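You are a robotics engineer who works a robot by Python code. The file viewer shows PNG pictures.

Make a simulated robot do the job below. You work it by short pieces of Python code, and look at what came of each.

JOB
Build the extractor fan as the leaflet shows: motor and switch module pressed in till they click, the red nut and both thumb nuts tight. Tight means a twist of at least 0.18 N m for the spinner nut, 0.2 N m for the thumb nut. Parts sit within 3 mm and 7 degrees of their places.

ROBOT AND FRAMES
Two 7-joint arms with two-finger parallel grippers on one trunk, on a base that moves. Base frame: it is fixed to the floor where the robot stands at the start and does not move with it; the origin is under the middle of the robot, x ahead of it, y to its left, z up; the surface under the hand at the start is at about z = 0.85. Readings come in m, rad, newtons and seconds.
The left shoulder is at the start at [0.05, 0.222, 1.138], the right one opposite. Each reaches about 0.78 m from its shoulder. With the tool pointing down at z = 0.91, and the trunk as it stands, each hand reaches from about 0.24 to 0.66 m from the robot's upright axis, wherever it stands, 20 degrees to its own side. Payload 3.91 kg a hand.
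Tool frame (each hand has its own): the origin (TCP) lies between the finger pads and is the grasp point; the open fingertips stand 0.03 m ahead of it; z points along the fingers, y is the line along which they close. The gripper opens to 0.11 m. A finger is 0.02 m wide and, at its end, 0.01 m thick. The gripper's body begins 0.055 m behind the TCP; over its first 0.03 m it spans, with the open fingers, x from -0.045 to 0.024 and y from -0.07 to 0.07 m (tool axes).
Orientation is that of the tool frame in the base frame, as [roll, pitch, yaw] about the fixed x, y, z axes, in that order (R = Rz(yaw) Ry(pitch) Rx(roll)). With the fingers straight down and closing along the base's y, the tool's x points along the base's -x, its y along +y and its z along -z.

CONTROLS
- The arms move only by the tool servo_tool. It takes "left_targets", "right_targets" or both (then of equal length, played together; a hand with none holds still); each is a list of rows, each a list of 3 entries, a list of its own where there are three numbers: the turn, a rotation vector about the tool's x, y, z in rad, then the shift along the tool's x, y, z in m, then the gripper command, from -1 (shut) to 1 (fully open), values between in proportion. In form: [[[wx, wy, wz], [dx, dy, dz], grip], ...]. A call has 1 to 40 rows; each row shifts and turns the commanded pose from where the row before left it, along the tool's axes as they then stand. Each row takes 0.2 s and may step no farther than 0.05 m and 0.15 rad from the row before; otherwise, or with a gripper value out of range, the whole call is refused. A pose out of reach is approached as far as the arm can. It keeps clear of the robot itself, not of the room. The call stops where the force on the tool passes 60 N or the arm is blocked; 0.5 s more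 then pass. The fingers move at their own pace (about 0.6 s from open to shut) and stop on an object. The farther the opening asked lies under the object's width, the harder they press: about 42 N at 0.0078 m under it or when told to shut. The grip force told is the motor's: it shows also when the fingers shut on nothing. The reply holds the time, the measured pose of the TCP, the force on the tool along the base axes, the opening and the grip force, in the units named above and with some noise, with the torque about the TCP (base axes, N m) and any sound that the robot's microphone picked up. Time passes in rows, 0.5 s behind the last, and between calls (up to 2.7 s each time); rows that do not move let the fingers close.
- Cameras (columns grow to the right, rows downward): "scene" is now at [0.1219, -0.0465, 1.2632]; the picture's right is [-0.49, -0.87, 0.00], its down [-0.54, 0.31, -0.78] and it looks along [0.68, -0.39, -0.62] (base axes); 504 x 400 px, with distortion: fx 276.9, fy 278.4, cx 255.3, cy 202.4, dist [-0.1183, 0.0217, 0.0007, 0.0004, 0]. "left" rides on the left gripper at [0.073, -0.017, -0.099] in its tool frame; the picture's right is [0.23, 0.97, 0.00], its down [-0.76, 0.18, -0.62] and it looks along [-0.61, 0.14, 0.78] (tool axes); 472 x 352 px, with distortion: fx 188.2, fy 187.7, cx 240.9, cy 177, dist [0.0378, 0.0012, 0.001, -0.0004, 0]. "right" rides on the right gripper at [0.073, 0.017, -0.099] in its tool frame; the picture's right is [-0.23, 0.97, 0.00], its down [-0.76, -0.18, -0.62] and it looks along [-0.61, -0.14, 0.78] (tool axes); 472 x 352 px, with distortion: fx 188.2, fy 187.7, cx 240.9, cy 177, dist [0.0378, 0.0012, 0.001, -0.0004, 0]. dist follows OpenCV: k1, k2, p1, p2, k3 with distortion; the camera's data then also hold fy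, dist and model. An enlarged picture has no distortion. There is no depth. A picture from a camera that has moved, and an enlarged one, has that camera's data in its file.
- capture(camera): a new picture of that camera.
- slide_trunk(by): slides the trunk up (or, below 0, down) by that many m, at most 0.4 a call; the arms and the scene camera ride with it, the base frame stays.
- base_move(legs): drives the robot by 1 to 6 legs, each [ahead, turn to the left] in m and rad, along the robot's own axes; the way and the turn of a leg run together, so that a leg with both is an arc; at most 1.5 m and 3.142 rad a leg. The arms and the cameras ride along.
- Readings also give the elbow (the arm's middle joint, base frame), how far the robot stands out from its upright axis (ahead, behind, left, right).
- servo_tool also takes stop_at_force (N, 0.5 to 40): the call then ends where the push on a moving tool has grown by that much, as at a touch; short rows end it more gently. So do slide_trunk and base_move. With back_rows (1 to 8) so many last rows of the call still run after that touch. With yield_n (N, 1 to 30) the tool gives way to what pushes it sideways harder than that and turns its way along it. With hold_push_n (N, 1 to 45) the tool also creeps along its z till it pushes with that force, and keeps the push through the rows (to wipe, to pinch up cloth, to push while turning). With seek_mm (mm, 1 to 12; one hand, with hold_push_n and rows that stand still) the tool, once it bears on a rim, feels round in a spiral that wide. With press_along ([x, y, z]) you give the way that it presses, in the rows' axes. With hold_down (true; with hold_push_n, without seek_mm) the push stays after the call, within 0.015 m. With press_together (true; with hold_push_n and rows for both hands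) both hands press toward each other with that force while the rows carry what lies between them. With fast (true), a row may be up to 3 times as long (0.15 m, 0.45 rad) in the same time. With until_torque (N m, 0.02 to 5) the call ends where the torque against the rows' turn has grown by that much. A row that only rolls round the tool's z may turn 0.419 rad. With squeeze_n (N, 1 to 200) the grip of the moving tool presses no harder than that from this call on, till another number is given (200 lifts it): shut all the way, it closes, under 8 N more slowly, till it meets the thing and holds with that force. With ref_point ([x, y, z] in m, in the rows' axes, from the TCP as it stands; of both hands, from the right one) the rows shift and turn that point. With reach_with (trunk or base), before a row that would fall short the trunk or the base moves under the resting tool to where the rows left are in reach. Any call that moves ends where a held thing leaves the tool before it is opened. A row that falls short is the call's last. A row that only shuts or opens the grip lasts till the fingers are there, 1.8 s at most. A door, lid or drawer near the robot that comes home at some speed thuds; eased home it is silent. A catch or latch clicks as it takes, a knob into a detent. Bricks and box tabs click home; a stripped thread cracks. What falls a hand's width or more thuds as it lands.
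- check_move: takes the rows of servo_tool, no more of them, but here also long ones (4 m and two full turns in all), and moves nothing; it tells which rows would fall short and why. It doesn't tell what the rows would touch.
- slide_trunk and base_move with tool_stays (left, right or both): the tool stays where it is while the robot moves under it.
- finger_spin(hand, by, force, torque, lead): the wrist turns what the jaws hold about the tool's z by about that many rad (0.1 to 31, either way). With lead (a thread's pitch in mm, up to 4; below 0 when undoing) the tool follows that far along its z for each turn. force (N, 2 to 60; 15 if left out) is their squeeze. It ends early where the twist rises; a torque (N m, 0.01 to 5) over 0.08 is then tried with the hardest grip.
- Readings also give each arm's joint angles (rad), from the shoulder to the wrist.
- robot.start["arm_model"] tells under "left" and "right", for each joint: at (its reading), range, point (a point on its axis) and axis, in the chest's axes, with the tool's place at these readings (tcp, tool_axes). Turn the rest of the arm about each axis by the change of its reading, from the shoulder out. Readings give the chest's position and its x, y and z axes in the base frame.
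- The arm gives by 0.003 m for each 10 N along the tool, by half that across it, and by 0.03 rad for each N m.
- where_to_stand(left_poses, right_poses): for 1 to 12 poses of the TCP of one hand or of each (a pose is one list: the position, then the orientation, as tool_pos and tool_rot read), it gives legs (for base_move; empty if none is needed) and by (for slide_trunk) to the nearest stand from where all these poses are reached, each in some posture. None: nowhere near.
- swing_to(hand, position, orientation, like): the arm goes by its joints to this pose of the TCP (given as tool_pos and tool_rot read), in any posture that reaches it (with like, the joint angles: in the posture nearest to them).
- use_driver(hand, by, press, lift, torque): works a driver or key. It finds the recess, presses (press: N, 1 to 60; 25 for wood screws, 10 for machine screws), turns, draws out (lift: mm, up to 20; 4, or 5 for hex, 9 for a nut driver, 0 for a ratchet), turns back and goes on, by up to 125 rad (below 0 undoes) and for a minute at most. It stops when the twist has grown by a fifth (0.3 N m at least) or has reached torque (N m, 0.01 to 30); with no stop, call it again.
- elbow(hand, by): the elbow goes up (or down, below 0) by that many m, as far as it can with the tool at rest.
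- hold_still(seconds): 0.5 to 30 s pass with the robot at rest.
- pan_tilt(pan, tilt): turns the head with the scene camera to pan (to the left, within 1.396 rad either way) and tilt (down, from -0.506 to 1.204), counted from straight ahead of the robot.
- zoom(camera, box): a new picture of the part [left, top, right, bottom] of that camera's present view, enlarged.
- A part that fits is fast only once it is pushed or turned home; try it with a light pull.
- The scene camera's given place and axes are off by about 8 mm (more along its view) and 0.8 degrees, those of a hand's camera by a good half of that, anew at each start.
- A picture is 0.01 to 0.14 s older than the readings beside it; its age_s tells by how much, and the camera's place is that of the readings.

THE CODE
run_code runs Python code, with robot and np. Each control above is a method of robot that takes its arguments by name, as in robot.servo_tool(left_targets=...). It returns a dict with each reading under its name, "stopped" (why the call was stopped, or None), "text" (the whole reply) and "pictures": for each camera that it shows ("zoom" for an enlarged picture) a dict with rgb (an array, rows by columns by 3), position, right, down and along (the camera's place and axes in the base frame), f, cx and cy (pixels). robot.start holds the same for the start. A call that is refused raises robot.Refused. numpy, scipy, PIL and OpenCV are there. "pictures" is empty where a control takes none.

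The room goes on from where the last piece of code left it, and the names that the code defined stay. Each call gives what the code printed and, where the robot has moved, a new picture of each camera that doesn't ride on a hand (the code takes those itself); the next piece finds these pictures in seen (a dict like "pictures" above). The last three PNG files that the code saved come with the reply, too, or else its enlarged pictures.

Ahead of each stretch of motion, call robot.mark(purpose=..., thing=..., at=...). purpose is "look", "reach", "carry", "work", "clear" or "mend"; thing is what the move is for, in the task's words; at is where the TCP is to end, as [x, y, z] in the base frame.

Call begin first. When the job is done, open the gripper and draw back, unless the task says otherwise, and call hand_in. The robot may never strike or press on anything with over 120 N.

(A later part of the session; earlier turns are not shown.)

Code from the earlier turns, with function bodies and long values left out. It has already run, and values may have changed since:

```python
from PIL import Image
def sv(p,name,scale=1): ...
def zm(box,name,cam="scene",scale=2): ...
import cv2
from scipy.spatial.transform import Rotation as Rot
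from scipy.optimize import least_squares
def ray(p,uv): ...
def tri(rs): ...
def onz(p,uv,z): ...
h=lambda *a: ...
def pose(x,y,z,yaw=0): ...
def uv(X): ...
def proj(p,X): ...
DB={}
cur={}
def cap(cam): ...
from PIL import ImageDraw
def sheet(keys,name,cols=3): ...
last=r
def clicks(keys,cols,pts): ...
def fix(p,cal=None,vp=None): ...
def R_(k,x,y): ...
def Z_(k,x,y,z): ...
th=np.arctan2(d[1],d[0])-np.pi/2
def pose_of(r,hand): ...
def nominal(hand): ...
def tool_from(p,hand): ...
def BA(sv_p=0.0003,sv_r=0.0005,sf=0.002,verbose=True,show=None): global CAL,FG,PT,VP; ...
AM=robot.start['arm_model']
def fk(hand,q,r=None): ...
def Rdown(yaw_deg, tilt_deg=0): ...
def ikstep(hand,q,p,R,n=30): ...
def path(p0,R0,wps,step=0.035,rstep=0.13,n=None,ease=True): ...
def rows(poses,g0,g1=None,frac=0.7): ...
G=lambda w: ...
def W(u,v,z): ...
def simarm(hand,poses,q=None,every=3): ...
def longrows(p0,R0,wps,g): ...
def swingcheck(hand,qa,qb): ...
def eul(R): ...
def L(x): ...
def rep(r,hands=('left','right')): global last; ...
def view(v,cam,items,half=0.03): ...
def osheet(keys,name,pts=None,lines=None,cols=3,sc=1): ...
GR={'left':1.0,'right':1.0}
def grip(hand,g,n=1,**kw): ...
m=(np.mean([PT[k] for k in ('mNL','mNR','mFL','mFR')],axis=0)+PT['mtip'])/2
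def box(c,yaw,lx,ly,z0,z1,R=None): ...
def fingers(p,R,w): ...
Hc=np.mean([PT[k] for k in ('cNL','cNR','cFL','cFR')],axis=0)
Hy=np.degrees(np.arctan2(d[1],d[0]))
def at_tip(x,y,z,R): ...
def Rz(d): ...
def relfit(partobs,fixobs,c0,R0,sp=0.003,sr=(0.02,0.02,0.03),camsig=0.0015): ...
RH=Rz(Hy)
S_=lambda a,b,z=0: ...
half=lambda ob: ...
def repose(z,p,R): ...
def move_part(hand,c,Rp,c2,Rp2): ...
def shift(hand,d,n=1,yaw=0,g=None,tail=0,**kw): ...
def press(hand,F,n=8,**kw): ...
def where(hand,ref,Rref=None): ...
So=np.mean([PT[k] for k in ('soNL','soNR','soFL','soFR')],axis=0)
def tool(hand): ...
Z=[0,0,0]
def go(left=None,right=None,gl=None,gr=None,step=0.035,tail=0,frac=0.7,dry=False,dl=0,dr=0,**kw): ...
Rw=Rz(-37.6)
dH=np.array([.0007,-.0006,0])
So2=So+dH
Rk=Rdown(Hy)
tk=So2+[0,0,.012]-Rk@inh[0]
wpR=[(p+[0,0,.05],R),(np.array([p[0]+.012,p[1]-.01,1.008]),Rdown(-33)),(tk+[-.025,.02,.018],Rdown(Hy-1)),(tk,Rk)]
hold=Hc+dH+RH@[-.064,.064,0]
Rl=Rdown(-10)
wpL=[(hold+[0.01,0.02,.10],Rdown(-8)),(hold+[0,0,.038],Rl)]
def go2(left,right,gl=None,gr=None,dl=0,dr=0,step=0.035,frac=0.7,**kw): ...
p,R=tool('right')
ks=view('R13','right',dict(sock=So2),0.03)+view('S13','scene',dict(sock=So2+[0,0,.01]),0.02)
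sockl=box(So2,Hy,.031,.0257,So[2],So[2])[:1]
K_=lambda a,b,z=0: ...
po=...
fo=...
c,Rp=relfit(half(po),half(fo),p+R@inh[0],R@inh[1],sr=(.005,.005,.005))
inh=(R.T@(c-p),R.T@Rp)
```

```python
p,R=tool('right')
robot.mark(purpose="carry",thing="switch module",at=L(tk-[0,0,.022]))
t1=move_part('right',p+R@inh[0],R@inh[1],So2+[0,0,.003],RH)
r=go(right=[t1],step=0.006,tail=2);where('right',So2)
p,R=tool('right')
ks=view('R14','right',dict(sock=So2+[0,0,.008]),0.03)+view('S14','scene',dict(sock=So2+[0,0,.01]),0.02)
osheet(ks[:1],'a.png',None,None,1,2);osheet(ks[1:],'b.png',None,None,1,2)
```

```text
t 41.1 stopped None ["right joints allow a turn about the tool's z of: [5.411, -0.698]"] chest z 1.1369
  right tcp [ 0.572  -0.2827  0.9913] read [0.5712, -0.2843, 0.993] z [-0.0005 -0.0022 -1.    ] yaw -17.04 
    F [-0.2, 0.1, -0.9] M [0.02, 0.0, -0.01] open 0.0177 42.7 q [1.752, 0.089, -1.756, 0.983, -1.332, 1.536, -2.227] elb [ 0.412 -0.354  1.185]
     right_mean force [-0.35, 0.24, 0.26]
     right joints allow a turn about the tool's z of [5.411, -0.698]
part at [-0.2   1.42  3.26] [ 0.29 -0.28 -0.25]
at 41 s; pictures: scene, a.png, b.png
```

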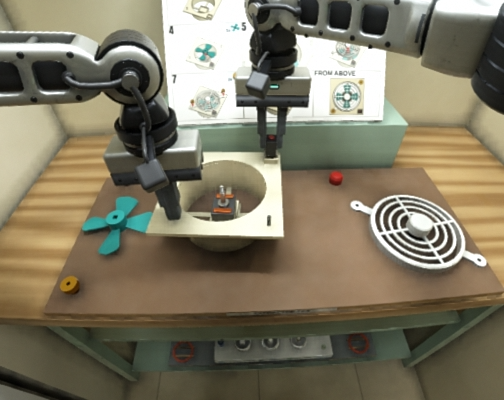

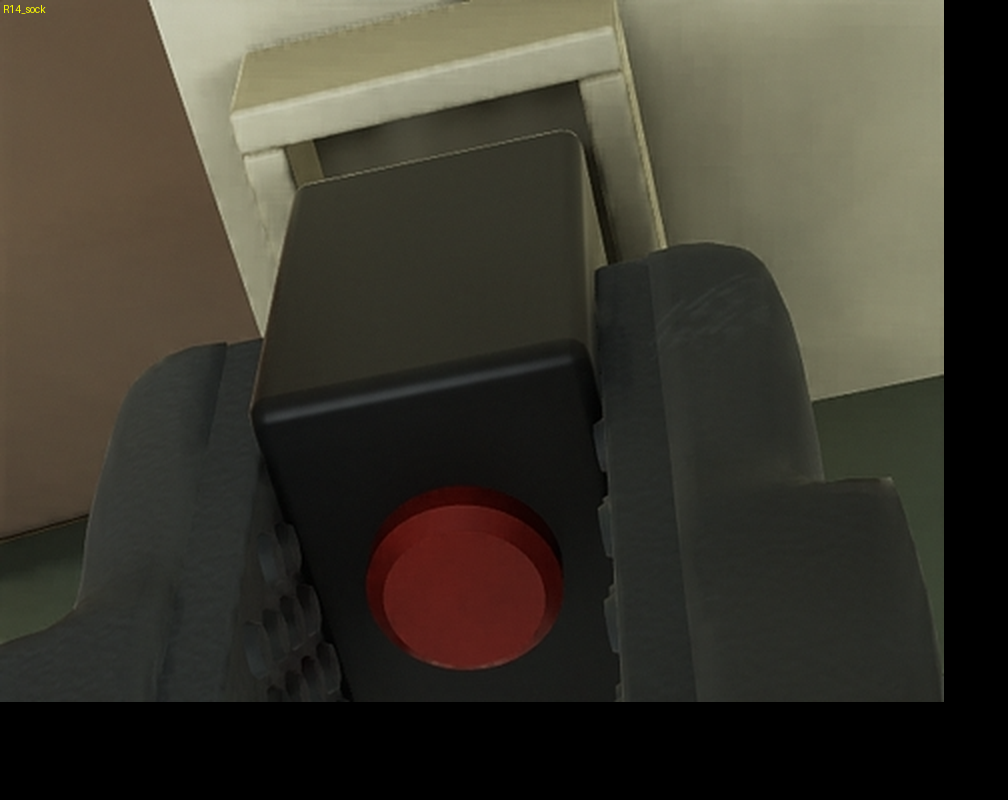

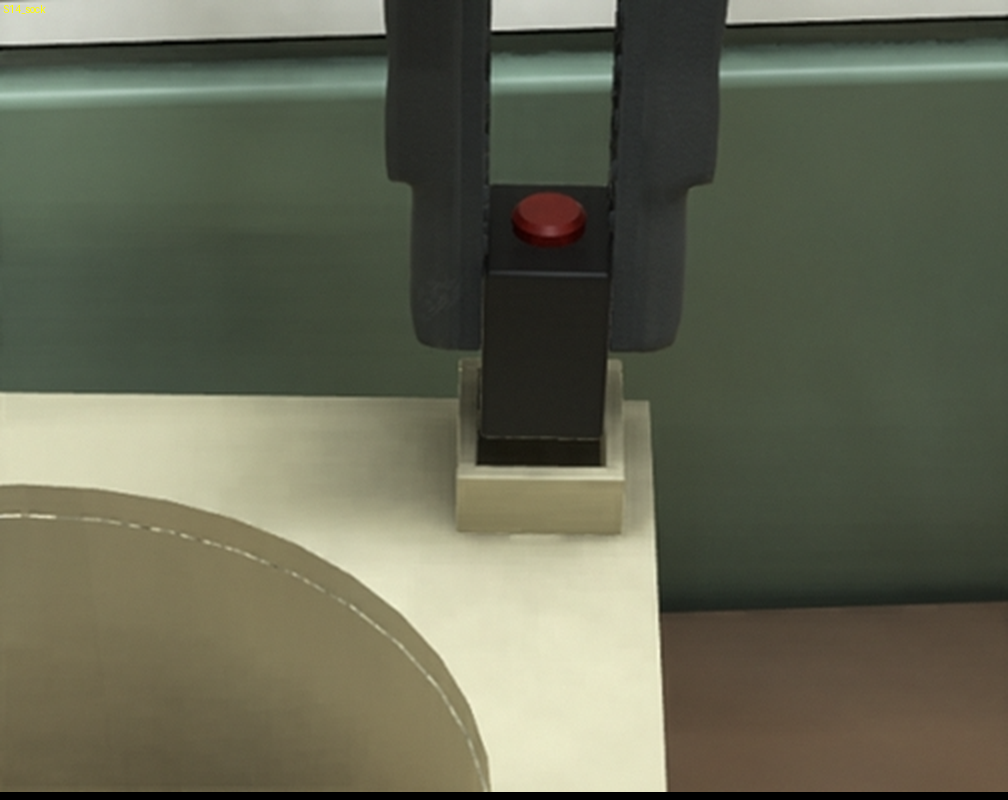

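```python
robot.mark(purpose="work",thing="switch module",at=L(tk-[0,0,.022]))
r=shift('right',[-0.0003,0.0001,-.016],5,stop_at_force=5);where('right',So2)
ks=view('R15','right',dict(sock=So2+[0,0,.003]),0.03)+view('S15','scene',dict(sock=So2+[0,0,.01]),0.02)
sheet(ks,'a.png',2)
```

```text
t 42.7 stopped stopped in row 5 (right hand): the force on the tool changed by as much as was asked; the commanded pose now lies on the row's line, as far along as the tool got ["right joints allow a turn about the tool's z of: [5.411, -0.698]", "stopped in row 5 (right hand): the force on the tool changed by as much as was asked; the commanded pose now lies on the row's line, as far along as the tool got"] chest z 1.1368
  right tcp [ 0.5713 -0.2828  0.9826] read [0.5709, -0.2841, 0.9819] z [-0.0018 -0.0039 -1.    ] yaw -17.04 
    F [-0.7, -0.2, -2.2] M [0.04, 0.0, 0.01] open 0.0177 42.5 q [1.733, 0.091, -1.761, 0.99, -1.342, 1.52, -2.224] elb [ 0.414 -0.353  1.186]
     right joints allow a turn about the tool's z of [5.411, -0.698]
part at [-0.78  0.99 -5.45] [ 0.19 -0.21 -0.25]
at 43 s; pictures: scene, a.png
```

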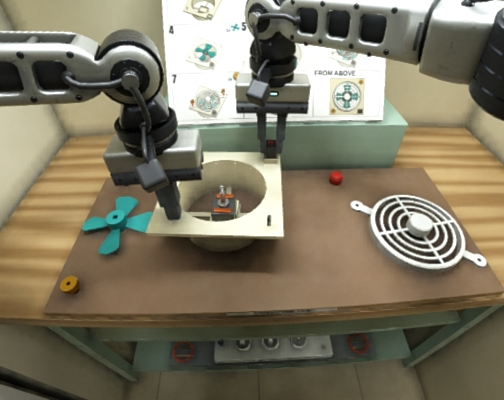

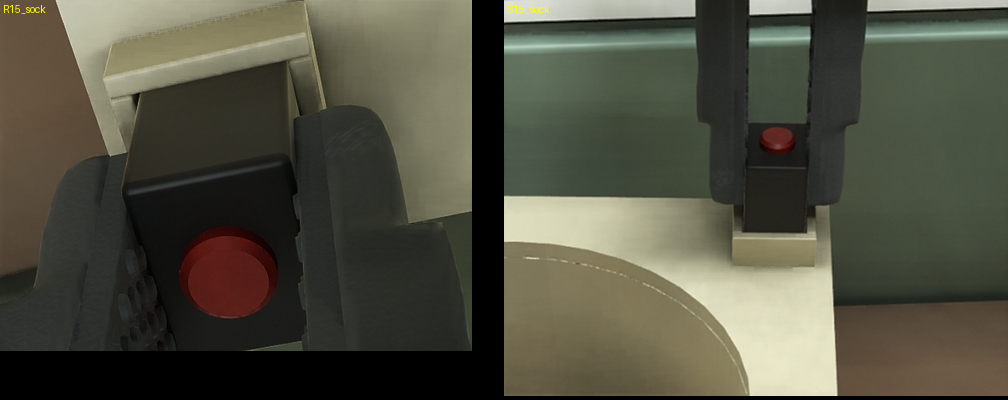

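```python
print(last['left_wrist_force'],[ (k,v) for k,v in last.items() if 'press' in k])
r=press('right',20,n=6);where('right',So2);print(r['left_wrist_force'])
ks=view('R16','right',dict(sock=So2+[0,0,.003]),0.03)+view('S16','scene',dict(sock=So2+[0,0,.01]),0.02)
sheet(ks,'a.png',2)
```

```text
[-0.2, 1.9, 12.0] [('left_still pressing with', 12)]
t 44.1 stopped None ["right joints allow a turn about the tool's z of: [5.411, -0.698]", 'heard: snap'] chest z 1.138
  right tcp [ 0.571  -0.2829  0.9772] read [0.5714, -0.2845, 0.9772] z [-0.001  -0.0082 -1.    ] yaw -16.87 
    F [-1.9, -2.2, 19.2] M [0.04, 0.14, -0.1] open 0.0177 42.0 q [1.723, 0.087, -1.763, 0.986, -1.351, 1.511, -2.227] elb [ 0.416 -0.352  1.182]
     right_mean force [-0.91, -0.75, 11.56]
     right joints allow a turn about the tool's z of [5.411, -0.698]
part at [ -0.99   0.69 -10.84] [-0.06 -0.25 -0.07]
[1.8, 1.3, 11.3]
at 44 s; pictures: scene, a.png
```

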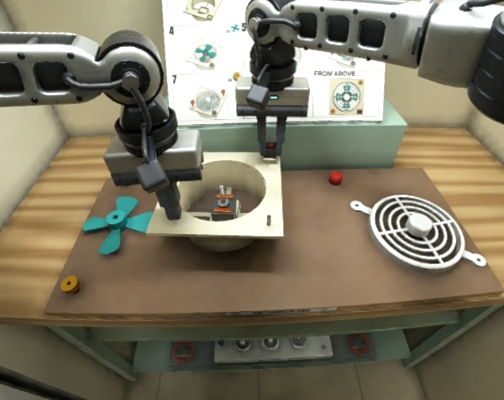

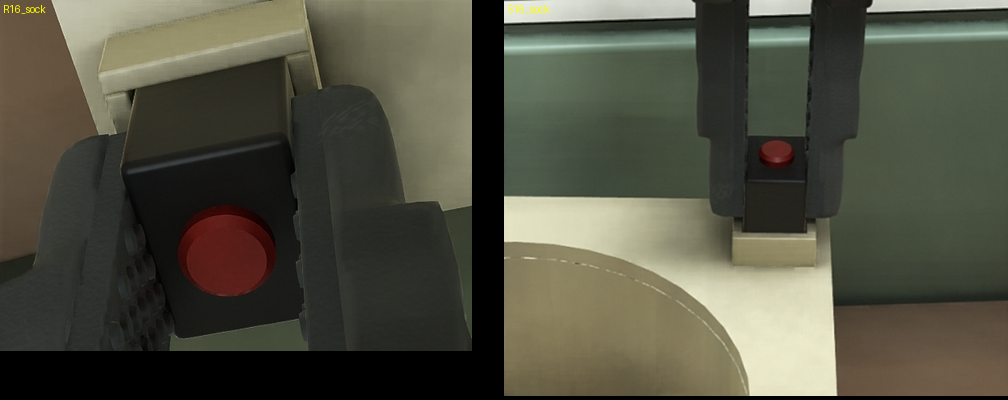

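```python
r=shift('right',[0,0,.0095],3,tail=2);where('right',So2);print(r['left_wrist_force'])
ks=view('R17','right',dict(sock=So2+[0,0,.003]),0.03)+view('S17','scene',dict(sock=So2+[0,0,.01]),0.02)
sheet(ks,'a.png',2)
```

```text
t 45.2 stopped None ["right joints allow a turn about the tool's z of: [5.411, -0.698]"] chest z 1.1383
  right tcp [ 0.5717 -0.2845  0.9771] read [0.5716, -0.2845, 0.9773] z [-0.0056 -0.0064 -1.    ] yaw -16.63 
    F [-1.1, 1.5, 3.6] M [0.05, 0.04, -0.05] open 0.0177 42.3 q [1.724, 0.086, -1.761, 0.983, -1.347, 1.518, -2.234] elb [ 0.416 -0.352  1.182]
     right_mean force [-1.02, 1.21, 3.1]
     right joints allow a turn about the tool's z of [5.411, -0.698]
part at [ -0.05  -0.67 -11.  ] [0.05 0.01 0.17]
[0.2, 2.0, 11.9]
at 45 s; pictures: scene, a.png
```

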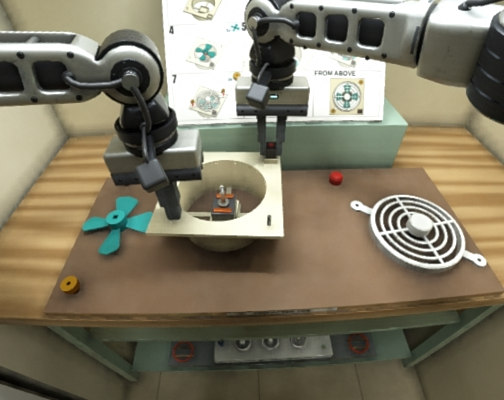

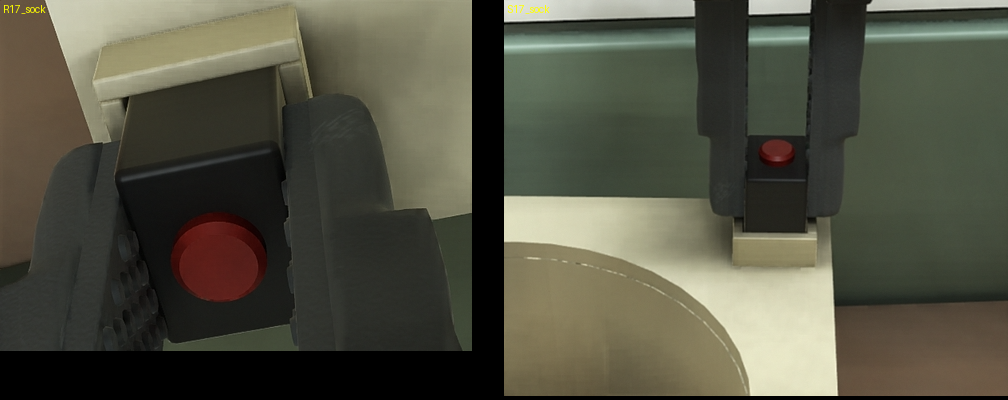

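```python
r=shift('right',[0,0,.003],1,tail=2);where('right',So2);print(r['left_wrist_force'])
ks=view('R18','right',dict(sock=So2+[0,0,.003]),0.03)+view('S18','scene',dict(sock=So2+[0,0,.01]),0.02)
sheet(ks,'a.png',2)
hub=PT['hub']
def circ(c,r,z,n=40): return [[c[0]+r*np.cos(a),c[1]+r*np.sin(a),z] for a in np.linspace(0,2*np.pi,n)]
osheet(['S0_blade','S1_blade','R0_blade','L1_blade'],'b.png',None,[circ(hub,.015,hub[2]),circ(hub,.015,hub[2]-.012),circ(hub,.015,.861)],2)
for a,b in (('hFL','hNL'),('hFR','hNR'),('hFL','hFR'),('hNL','hNR')):
    d=PT[a]-PT[b];print(a,b,np.degrees(np.arctan2(d[1],d[0])),np.linalg.norm(d))
print('root top',tri([R_('S0_blade',806,245),R_('S1_blade',800,251),R_('R0_blade',736,536)]))
for n,o in dict(far=[('S0_blade',804,87),('S1_blade',857,72),('L1_blade',659,328),('R0_blade',674,712),('L0_blade',180,298)],near=[('S0_blade',768,385),('R0_blade',815,400.5),('L1_cNL',1416,633),('S1_cNL',1048,709)],left=[('S0_blade',568,262),('L1_blade',907,191),('L0_blade',392,231)],right=[('S0_blade',996,175),('L0_blade',82,87)]).items():
    X,e=tri([R_(*a) for a in o]);d=X-hub;print(n,X,e,np.degrees(np.arctan2(d[1],d[0])),np.hypot(d[0],d[1]))
print('blade high pt',tri([R_('S0_blade',960,134),R_('L0_blade',110,156),R_('L1_blade',597,191)]))
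```

```text
t 45.9 stopped None ["right joints allow a turn about the tool's z of: [5.411, -0.698]"] chest z 1.1383
  right tcp [ 0.5716 -0.2845  0.9771] read [0.5716, -0.2845, 0.9773] z [-0.0045 -0.0082 -1.    ] yaw -16.63 
    F [1.6, 0.3, -2.0] M [0.06, 0.01, -0.02] open 0.0177 42.2 q [1.724, 0.087, -1.761, 0.988, -1.349, 1.518, -2.229] elb [ 0.416 -0.352  1.182]
     right_mean force [0.87, 0.28, -1.5]
     right joints allow a turn about the tool's z of [5.411, -0.698]
part at [ -0.08  -0.74 -10.96] [-0.05 -0.05  0.17]
[-0.4, 2.2, 12.5]
hFL hNL -12.806440284977443 0.008536749632305237
hFR hNR -12.903330328599077 0.008593854249221522
hFL hFR 77.08782880506602 0.008568580018835722
hNL hNR 76.70622487215903 0.008554436765460853
root top (array([0.5265, 0.0096, 0.8717]), [np.float64(0.1), np.float64(0.1), np.float64(0.2)])
far [ 0.6097 -0.0014  0.8711] [np.float64(0.6), np.float64(0.7), np.float64(1.1), np.float64(1.9), np.float64(0.0)] -12.962314170166668 0.06770756102005893
near [0.4764 0.0289 0.8691] [np.float64(0.4), np.float64(0.6), np.float64(0.1), np.float64(0.2)] 167.28789770397654 0.06898498576411734
left [0.5564 0.0798 0.8724] [np.float64(0.7), np.float64(1.3), np.float64(1.3)] 79.0762742244734 0.06721908946910335
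right [ 0.5275 -0.0536  0.8707] [np.float64(0.1), np.float64(0.1)] -103.50492382402714 0.0693035163366765
blade high pt (array([ 0.5519, -0.0429,  0.8729]), [np.float64(4.3), np.float64(3.7), np.float64(0.8)])
at 46 s; pictures: scene, a.png, b.png
```

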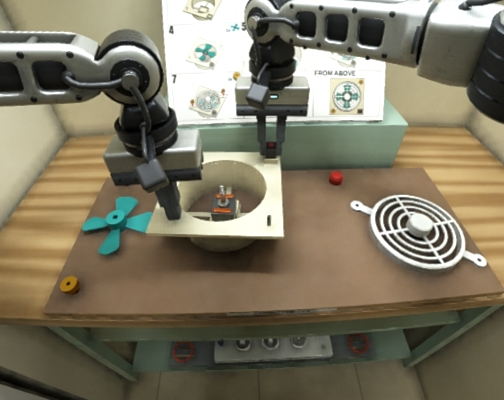

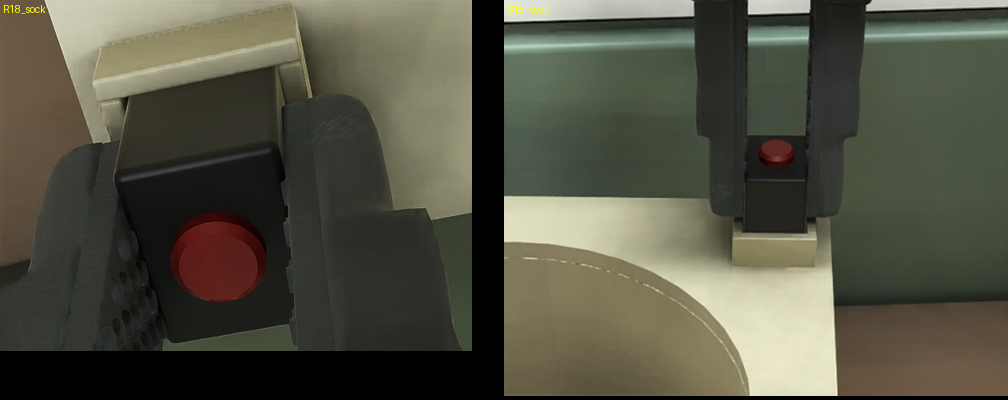

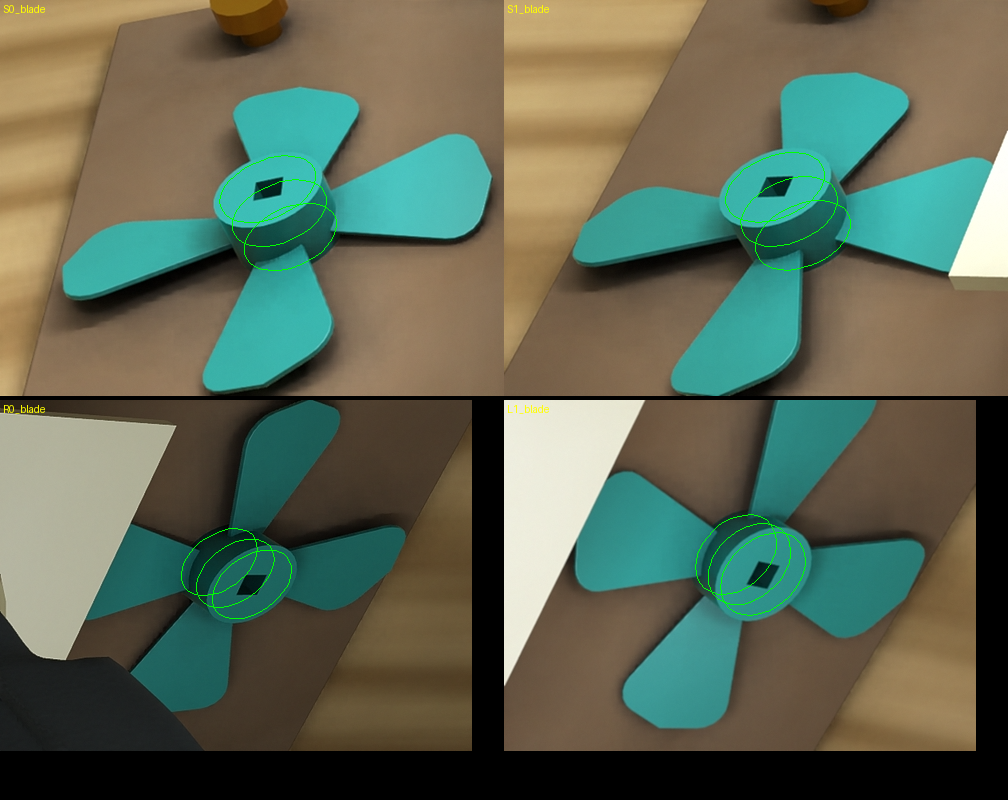

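```python
p7,R7=tool_from(DB['R7_seat'],'right')
ln=box(p7+R7@[-.0345,0,0],0,.021,.04,-.075,-.105,R7)+box(p7,0,.048,.1,-.055,-.1,R7)
im=Image.fromarray(DB['S7']['rgb']).crop((130,90,270,230)).resize((980,980),Image.LANCZOS);d=ImageDraw.Draw(im)
for l in ln: d.line([tuple(a) for a in (proj(fix(DB['S7']),np.array(l))-[130,90])*7],fill=(0,255,0))
im.save('a.png')
X,e=tri([R_('S1_studF',549,457),R_('S0_studF',534,507),R_('L0_nutF',1037,289)]);print('riser corner',uv(X),e)
zr=X[2]
for a in [('S1_sock',1510,17),('R0_motor',100,348),('R0_motor',470,345),('R1_motor',470,314),('L1_sock',1010,324),('S2_fp',990,624)]: print(a,uv(Z_(*a,zr)))
print(uv(PT['red']))
p,R=tool('left');Rb=Rdown(-13);gb=at_tip(hub[0],hub[1],.876,Rb)
q=simarm('left',path(p,R,[(p+[0,0,.03],R),(gb+[0,0,.07],Rb),(gb,Rb)]))
nN=PT['nutN'];q=simarm('left',path(gb,Rb,[(at_tip(nN[0],nN[1],.872,Rb),Rb)]),q)
```

```text
riser corner [0.6749 0.078  0.9685] [np.float64(0.3), np.float64(0.4), np.float64(0.2)]
('S1_sock', 1510, 17) [ 0.6762 -0.2428  0.9685]
('R0_motor', 100, 348) [ 0.6799 -0.425   0.9685]
('R0_motor', 470, 345) [ 0.6788 -0.2577  0.9685]
('R1_motor', 470, 314) [ 0.6792 -0.2901  0.9685]
('L1_sock', 1010, 324) [ 0.679  -0.2347  0.9685]
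('S2_fp', 990, 624) [ 0.6773 -0.4386  0.9685]
[ 0.6302 -0.2943  0.879 ]
0 [ 1.86  0.66 -1.87  1.94 -1.4   1.39 -1.84] elbow uv [0.379 0.267 1.204] 0.0
3 [ 1.91  0.74 -1.84  1.92 -1.35  1.45 -1.95] elbow uv [0.362 0.286 1.211] 0.0
6 [ 1.89  0.95 -1.89  1.8  -1.41  1.47 -2.3 ] elbow uv [0.324 0.332 1.191] 0.0
9 [ 1.76  0.94 -1.96  1.8  -1.51  1.32 -2.29] elbow uv [0.332 0.33  1.167] 0.0
0 [ 1.76  0.94 -1.96  1.8  -1.51  1.32 -2.29] elbow uv [0.332 0.33  1.167] 0.0
3 [ 1.81  1.19 -2.01  2.14 -1.61  1.34 -2.18] elbow uv [0.27  0.373 1.16 ] 0.0
5 [ 1.82  1.35 -2.03  2.31 -1.68  1.38 -2.16] elbow uv [0.227 0.391 1.15 ] 0.0
at 46 s; pictures: a.png
```

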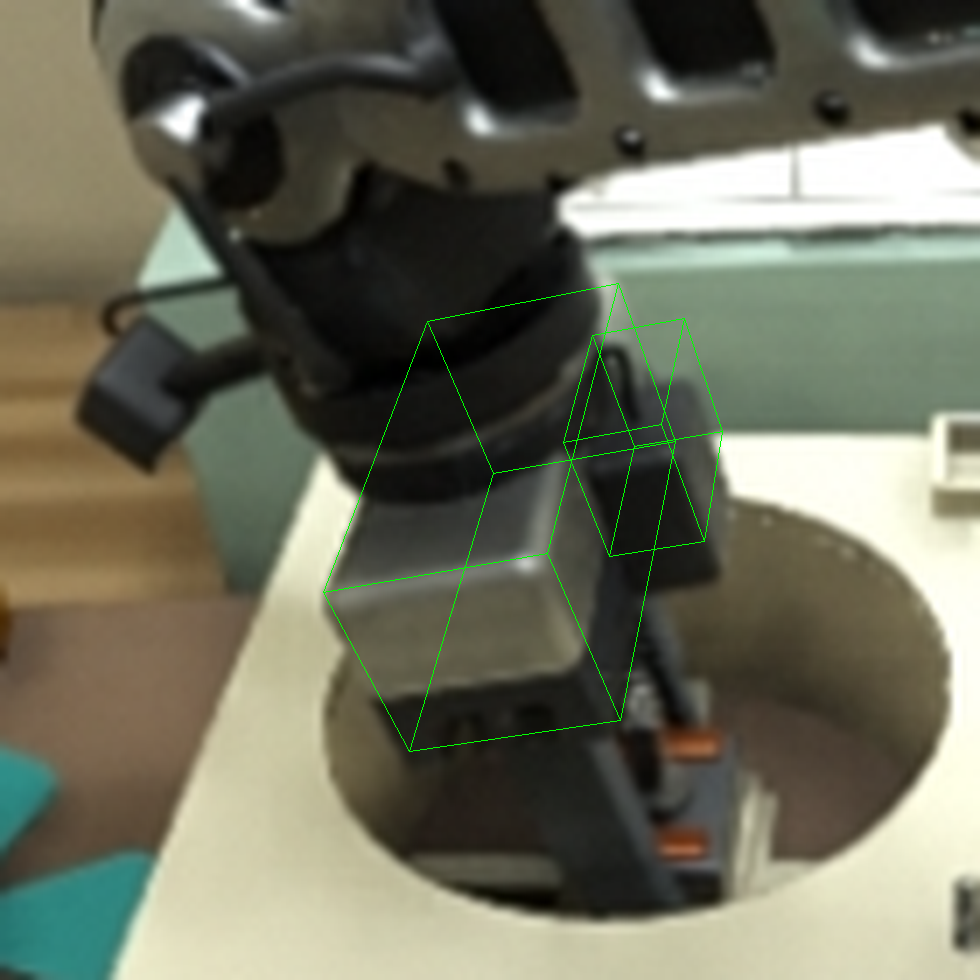

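```python
def ikel(hand,p,R,q0,ez):
    rg=np.array(AM[hand]['range'])
    def f(q):
        p0,R0,pts=fk(hand,q);return np.r_[(p-p0)*10,3*Rot.from_matrix(R@R0.T).as_rotvec(),pts[3][2]-ez]
    s=least_squares(f,np.clip(q0,rg[:,0]+.06,rg[:,1]-.06),bounds=(rg[:,0]+.05,rg[:,1]-.05));return s.x
ql=np.array(last['left_joint angles'])
for ez in (1.25,1.28):
    qh=ikel('left',gb+[0,0,.05],Rb,ql,ez);print(ez,qh,uv(fk('left',qh)[2][3]))
    simarm('left',path(gb+[0,0,.05],Rb,[(gb,Rb),(gb+[0,0,.11],Rb),(Hc+[0,0,.08],Rk),(Hc+[0,0,.01],Rk)]),qh)
for ez in (1.28,1.31,1.33):
    qn=ikel('left',at_tip(nN[0],nN[1],.872,Rb),Rb,ql,ez);print('nutN',qn,uv(fk('left',qn)[2][3]))
```

```text
1.25 [ 2.1848  0.8154 -2.3773  1.8055 -1.2229  1.1778 -2.3608] [0.3262 0.3076 1.25  ]
0 [ 2.18  0.82 -2.38  1.81 -1.22  1.18 -2.36] elbow uv [0.326 0.308 1.25 ] 0.0
3 [ 2.1   0.8  -2.41  1.8  -1.28  1.09 -2.34] elbow uv [0.337 0.304 1.236] 0.0
6 [ 2.3   0.82 -2.33  1.78 -1.13  1.32 -2.4 ] elbow uv [0.312 0.309 1.27 ] 0.0
9 [ 2.21  0.55 -2.23  1.71 -1.05  1.25 -2.25] elbow uv [0.358 0.241 1.286] 0.0
12 [ 2.13  0.28 -2.14  1.54 -0.99  1.25 -2.17] elbow uv [0.389 0.164 1.284] 0.0
15 [ 2.02  0.25 -2.21  1.56 -1.08  1.1  -2.13] elbow uv [0.405 0.156 1.254] 0.0
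1.28 [ 2.2705  0.7422 -2.5156  1.8055 -1.1307  1.0873 -2.4023] [0.3266 0.2929 1.2724]
0 [ 2.27  0.74 -2.52  1.81 -1.13  1.09 -2.4 ] elbow uv [0.327 0.293 1.272] 0.0
3 [ 2.18  0.73 -2.53  1.8  -1.19  1.   -2.37] elbow uv [0.34  0.29  1.256] 0.0
6 [ 2.38  0.76 -2.46  1.78 -1.05  1.24 -2.44] elbow uv [0.309 0.296 1.291] 0.0
9 [ 2.28  0.49 -2.34  1.71 -0.96  1.18 -2.3 ] elbow uv [0.352 0.228 1.304] 0.0
12 [ 2.19  0.24 -2.24  1.54 -0.89  1.19 -2.22] elbow uv [0.382 0.152 1.3  ] 0.0
15 [ 2.08  0.2  -2.31  1.56 -0.98  1.04 -2.18] elbow uv [0.4   0.143 1.27 ] 0.0
nutN [ 2.2485  1.2504 -2.5156  2.3073 -1.6164  1.2239 -2.1444] [0.2378 0.3829 1.1915]
nutN [ 2.2484  1.248  -2.5156  2.3067 -1.6153  1.2232 -2.1434] [0.2383 0.3826 1.1919]
nutN [ 2.2483  1.2464 -2.5156  2.3063 -1.6146  1.2227 -2.1428] [0.2386 0.3824 1.1922]
at 46 s; pictures: none, as the robot has not moved
```

```python
red=PT['red'];Rr_=Rdown(np.degrees(th))
gr_=np.array([red[0],red[1],.8645+.03])+Rr_[:,0]*.004
pL,RL=tool('left');pR,RR=tool('right')
robot.mark(purpose="clear",thing="switch module",at=L(gr_+[0,0,.06]))
r=robot.servo_tool(right_targets=[[Z,[0,0,.001],-1],[Z,Z,G(.036)]]);GR['right']=G(.036);last=r
r=go2([(pL+[0,0,.045],RL)],[(pR+[0,0,.03],RR),(pR+[-.012,-.04,.035],Rdown(-15)),(gr_+Rr_[:,0]*.004+[0,0,.06],Rr_)],gr=G(.044),gl=G(.02))
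qh=ikel('left',gb+[0,0,.075],Rb,np.array(last['left_joint angles']),1.278);print(qh)
qa=np.array(last['left_joint angles'])
for t in np.linspace(0,1,7):
    p,R,pts=fk('left',qa+(qh-qa)*t);print(RH.T@(p+R[:,2]*.03-Hc),uv(pts[3]))
```

```text
t 49.7 stopped None ["left joints allow a turn about the tool's z of: [1.047, -5.236]", "right joints allow a turn about the tool's z of: [5.585, -0.524]"] chest z 1.1378
  left tcp [ 0.4724 -0.1007  1.0034] read [0.4758, -0.1001, 1.0047] z [ 0.0014  0.0001 -1.    ] yaw -9.85 
    F [0.4, -0.2, -0.6] M [0.01, 0.01, 0.02] open 0.02 0.0 q [1.925, 0.67, -1.808, 1.92, -1.318, 1.468, -1.854] elb [0.375 0.268 1.219]
     left joints allow a turn about the tool's z of [1.047, -5.236]
  right tcp [ 0.546  -0.4212  0.9544] read [0.5463, -0.4209, 0.9544] z [-0.0031  0.0026 -1.    ] yaw -12.29 
    F [0.2, -0.5, 0.4] M [-0.01, 0.02, -0.02] open 0.0424 0.1 q [1.691, 0.456, -1.77, 1.194, -1.412, 1.478, -2.464] elb [ 0.386 -0.459  1.167]
     right joints allow a turn about the tool's z of [5.585, -0.524]
[ 2.3162  0.7614 -2.4813  1.8067 -1.1085  1.1594 -2.4086]
[-0.0623  0.0656  0.0405] [0.3747 0.2685 1.2185]
[-0.0569  0.0831  0.0338] [0.3672 0.273  1.2302]
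[-0.0511  0.1024  0.0284] [0.359  0.2777 1.2413]
[-0.0453  0.1233  0.0241] [0.3501 0.2825 1.2516]
[-0.0396  0.1457  0.0209] [0.3404 0.2875 1.2612]
[-0.0342  0.1696  0.0188] [0.3302 0.2925 1.27  ]
[-0.0294  0.1948  0.0178] [0.3193 0.2976 1.278 ]
at 50 s; pictures: scene
```

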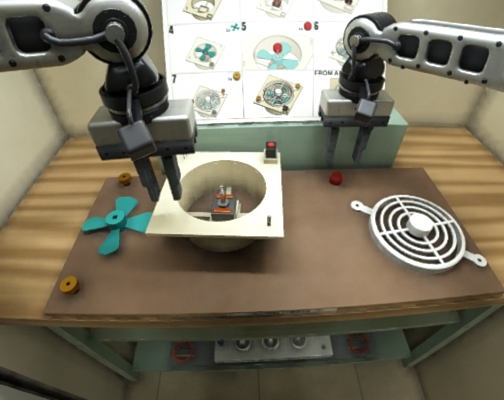

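```python
robot.mark(purpose="reach",thing="fan blade",at=L(gb))
r=robot.swing_to(hand="left",position=L(gb+[0,0,.075]),orientation=eul(Rb),like=L(qh));rep(r,['left']);print(gb)
ks=view('L19','left',dict(blade=hub),0.025)+view('S19','scene',dict(shaft=Hc+[0,0,-.02],studN=PT['studN'],studF=PT['studF'],sock=So),0.02)+view('R19','right',dict(red=red),0.03)
osheet(ks,'a.png',[PT[k] for k in ('hub','red','studN','studF','cFL','cNR','cFR')])
sv(DB['S19_shaft'],'b.png',2)
```

```text
t 51.4 stopped None [] chest z 1.1392
  left tcp [0.5431 0.014  0.9812] read [0.5434, 0.0151, 0.9822] z [-0.003  -0.0036 -1.    ] yaw -12.88 
    F [0.4, -0.5, 1.2] M [0.04, 0.0, 0.0] open 0.02 0.0 q [2.272, 0.799, -2.416, 1.805, -1.15, 1.197, -2.389] elb [0.321 0.305 1.269]
[0.5437 0.0138 0.906 ]
at 51 s; pictures: scene, a.png, b.png
```

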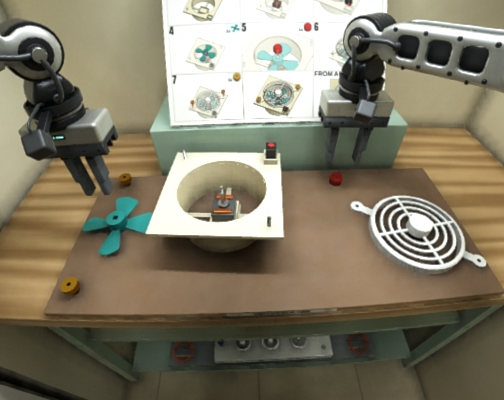

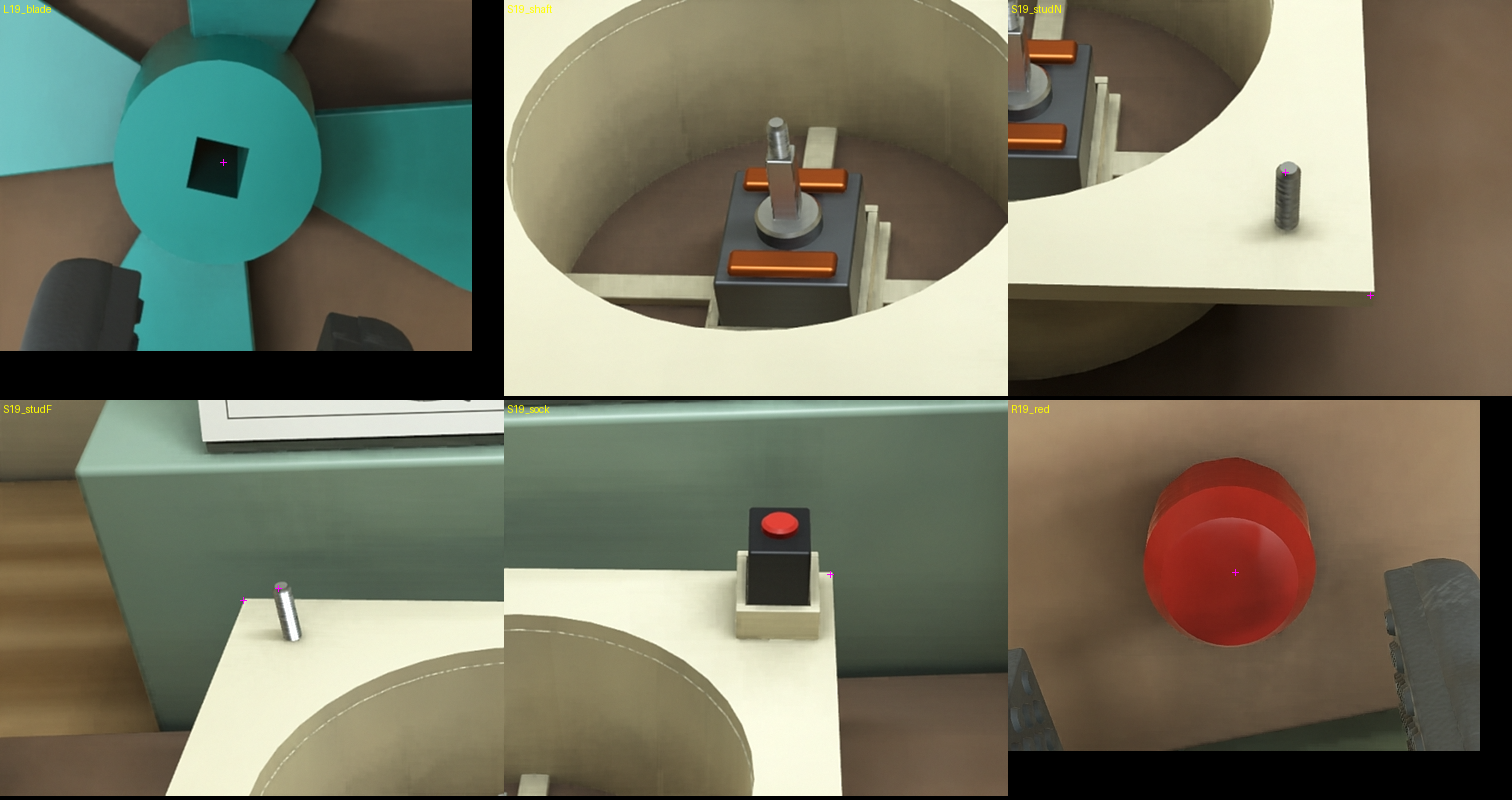

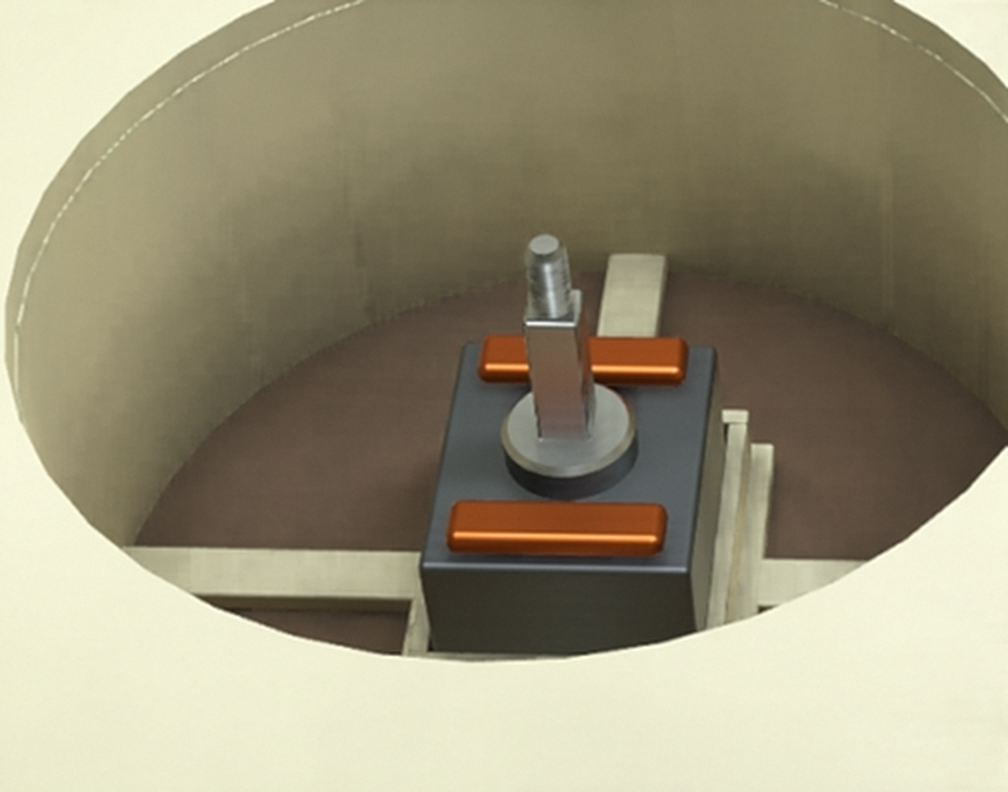

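```python
Hn={}
for n,k,x,y,z in (('studN','S19_studN',1288.5,168.5,.9532),('cNR','S19_studN',1374.5,292,.9332),('studF','S19_studF',281.5,585,.9532),('cFL','S19_studF',245.5,598.5,.9332),('cFR','S19_sock',833,572,.9332)):
    Hn[n]=Z_(k,x,y,z);print(n,(Hn[n]-PT[n])*1000)
dH=np.mean([Hn[n]-PT[n] for n in Hn],axis=0);dH[2]=0;H2=Hc+dH;print(H2)
def zon(k,x,y,P,n):
    o,d=ray(fix(DB[k]),(x,y));return o+d*((P-o)@n)/(d@n)
for nm,x,y,a in (('tip',543.5,244,0),('sq top',551,321,-.004),('sq foot',563,438,-.004),('body top',555,569,-.024)):
    X=zon('S19_shaft',x/2,y/2,H2+RH@[a,0,0],RH[:,0]);print(nm,RH.T@(X-H2),X[2])
def ortho(k,c,z,half_=.012,N=400,Rr=None):
    Rr=RH if Rr is None else Rr
    g=np.linspace(half_,-half_,N);A,B=np.meshgrid(g,g,indexing='ij')
    X=np.array([c[0],c[1],z])+np.c_[A.ravel(),B.ravel(),0*A.ravel()]@Rr.T
    q=proj(fix(DB[k]),X).reshape(N,N,2).astype(np.float32)-.5
    im=cv2.remap(DB[k]['rgb'],q[...,0],q[...,1],cv2.INTER_CUBIC)
    for t in np.arange(-.04,.0401,.004):
        i=int(round((half_-t)/(2*half_)*(N-1)))
        if 0<=i<N: im[i,::6]=(0,255,0) if abs(t)>1e-6 else (255,0,255);im[::6,i]=(0,255,0) if abs(t)>1e-6 else (255,0,255)
    return im
Rm0=Rz(-10.6)
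Image.fromarray(np.vstack([np.hstack([ortho('S19_shaft',H2,.9225),ortho('S19_shaft',H2,.8995),ortho('R9_seat',H2,.9005)]),np.hstack([ortho('R2_motor',m,.9175,Rr=Rm0),ortho('R4_motor',m,.9175,Rr=Rm0),ortho('R4_motor',m,.8945,Rr=Rm0)])])).save('a.png')
print('hub seen',Z_('L19_blade',217.5,168,hub[2])-hub,'red seen',Z_('R19_red',1230,582,red[2])-red)
```

```text
studN [ 0.9242 -1.0862  0.0001]
cNR [ 0.9151 -1.1674  0.0303]
studF [ 1.6576 -0.9861 -0.0091]
cFL [ 0.8721 -0.8262  0.0057]
cFR [ 1.4898 -1.2084 -0.1448]
[ 0.5171 -0.1823  0.9332]
tip [0.     0.0001 0.002 ] 0.9352134524072908
sq top [-0.004  -0.0003 -0.0092] 0.9240019032385072
sq foot [-0.004   0.0002 -0.0332] 0.9000389019242006
body top [-0.024  -0.0004 -0.0399] 0.8932586561590594
hub seen [ 0.0009 -0.001   0.    ] red seen [ 0.0012 -0.0015  0.    ]
at 51 s; pictures: a.png
```

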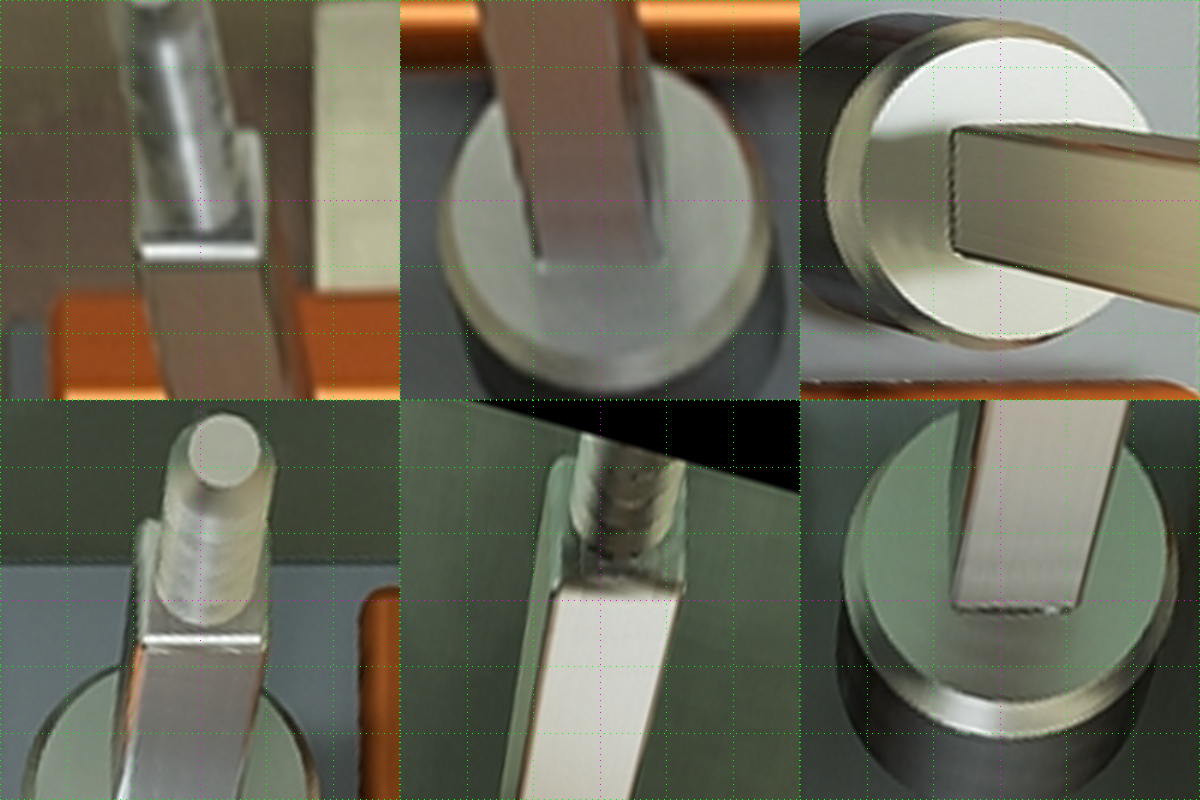

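```python
tg=gb+[.0008,-.0009,.0005]
r=go(left=[(tg,Rb)],gl=G(.048),step=0.022,frac=.5);print(tg)
p,R=tool('left')
ks=view('L20','left',dict(blade=hub+[0,0,-.005]),0.045)+view('S20','scene',dict(blade=hub),0.02)
osheet(ks,'a.png',[hub],fingers(p,R,.049),2)
```

```text
t 52.7 stopped None ["left joints allow a turn about the tool's z of: [0.698, -5.236]"] chest z 1.1382
  left tcp [0.5452 0.0128 0.9075] read [0.547, 0.0123, 0.9076] z [ 0.0056  0.0046 -1.    ] yaw -12.86 
    F [-0.3, -0.4, -0.3] M [-0.01, 0.01, 0.01] open 0.0479 0.0 q [1.95, 0.869, -2.213, 1.792, -1.407, 1.187, -2.295] elb [0.343 0.316 1.202]
     left joints allow a turn about the tool's z of [0.698, -5.236]
[0.5445 0.0129 0.9065]
at 53 s; pictures: scene, a.png
```

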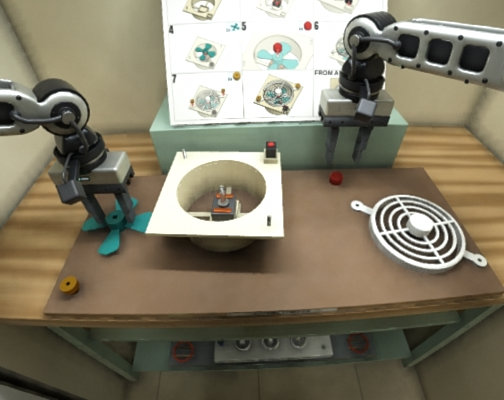

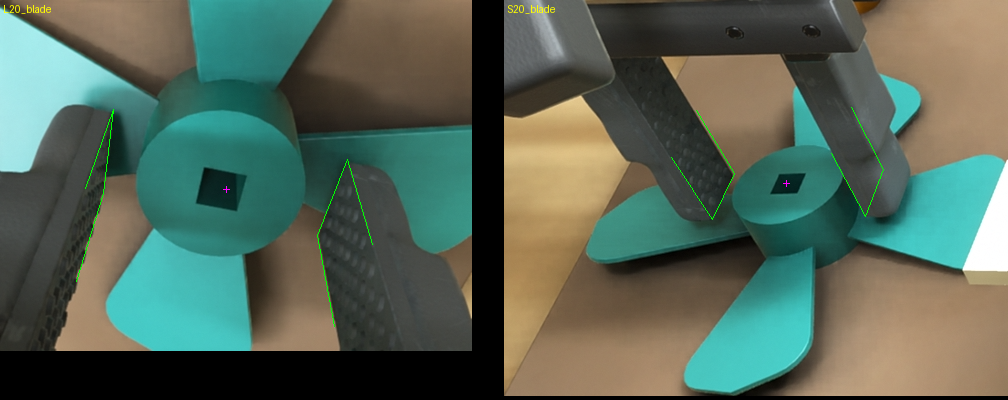

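```python
r=robot.servo_tool(left_targets=[[Z,[0.001,0,.0015],G(.042)],[Z,Z,-1]]);GR['left']=-1;rep(r,['left'])
p,R=tool('left')
ks=view('L21','left',dict(blade=hub+[0,0,-.005]),0.045)+view('S21','scene',dict(blade=hub),0.02)
osheet(ks,'a.png',[hub],None,2)
assert 0.030<r['left_opening']<0.036
inh=(R.T@(np.array([hub[0]+.0003,hub[1]-.001,.862])-p),R.T@Rz(-12.9));print(inh[0])
tb,Rtb=move_part('left',p+R@inh[0],R@inh[1],[H2[0],H2[1],.9355+.010],RH)
wp=[(p+[0.002,0.002,.04],R),(W(.555,.125,1.005),R),(W(.553,.06,1.018),Rtb),(tb+[0,.012,.022],Rtb),(tb,Rtb)]
for pp,RR in path(p,R,wp): print(RH.T@(pp+RR@inh[0]-H2))
```

```text
t 53.9 stopped None ["left joints allow a turn about the tool's z of: [0.698, -5.236]"] chest z 1.1384
  left tcp [0.5441 0.014  0.9058] read [0.546, 0.0142, 0.9066] z [ 0.0034  0.0067 -1.    ] yaw -13.21 
    F [0.0, -0.3, 1.8] M [0.0, -0.07, 0.01] open 0.0315 42.0 q [1.929, 0.881, -2.185, 1.796, -1.421, 1.204, -2.297] elb [0.337 0.321 1.2  ]
     left joints allow a turn about the tool's z of [0.698, -5.236]
[-0.0001 -0.0016  0.0437]
[-0.0302  0.1946 -0.0712]
[-0.0303  0.196  -0.0563]
[-0.0287  0.1971 -0.0292]
[-0.0151  0.1969  0.0058]
[-0.0033  0.1908  0.0288]
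[-0.0014  0.1629  0.0376]
[-0.0006  0.1258  0.041 ]
[-0.0021  0.0906  0.0406]
[-0.0049  0.0542  0.0391]
[-0.0054  0.0233  0.0364]
[-0.0018  0.0061  0.0281]
[0.     0.     0.0123]
at 54 s; pictures: scene, a.png
```

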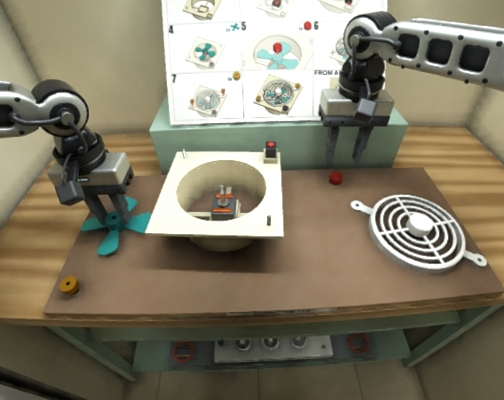

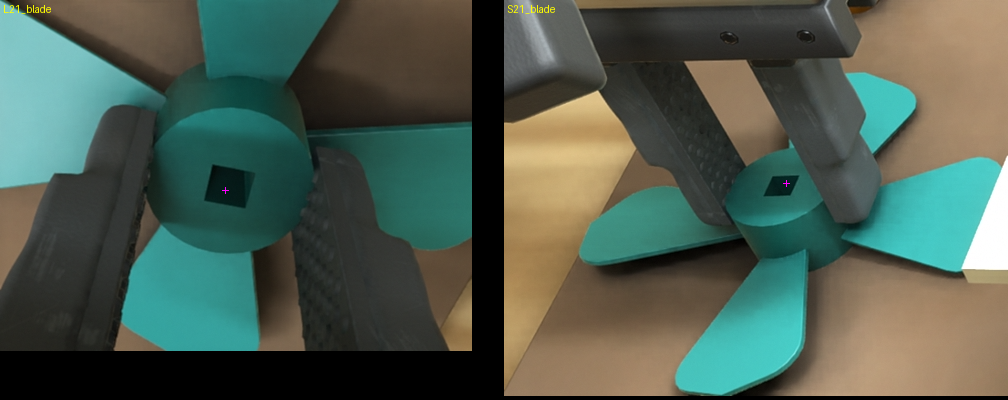

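```python
inh=(np.array([0,0,.0437]),inh[1])
tb,Rtb=move_part('left',p+R@inh[0],R@inh[1],[H2[0],H2[1],.9355+.010],RH)
wp=[(p+[0.002,0.001,.04],R),(W(.555,.125,1.005),R),(W(.553,.06,1.018),Rtb),(tb+[0,.012,.022],Rtb),(tb,Rtb)]
robot.mark(purpose="carry",thing="fan blade",at=L(tb-[0,0,.045]))
r=go(left=wp,step=.03,tail=1);where('left',H2)
p,R=tool('left');c=p+R@inh[0]
ks=view('L22','left',dict(blade=c+[0,0,.005]),0.05)+view('S22','scene',dict(blade=c+[0,0,-.008]),0.02)
osheet(ks[:1],'a.png',[c+[0,0,.0232]],None,1,2);osheet(ks[1:],'b.png',[c+[0,0,.0232]],None,1,2);sv(cur['left'],'c.png',2)
```

```text
t 56.9 stopped None ["left joints allow a turn about the tool's z of: [0.873, -5.411]"] chest z 1.1383
  left tcp [ 0.5165 -0.1839  0.9876] read [0.5184, -0.1852, 0.9884] z [ 0.0008  0.0081 -1.    ] yaw -16.92 
    F [-0.3, -0.1, -0.8] M [0.0, 0.04, -0.02] open 0.0315 42.1 q [1.958, 0.326, -1.972, 1.538, -1.187, 1.337, -2.093] elb [0.409 0.175 1.24 ]
     left joints allow a turn about the tool's z of [0.873, -5.411]
part at [-0.24 -1.35 10.72] [0.1  0.18 0.07]
at 57 s; pictures: scene, a.png, b.png, c.png
```

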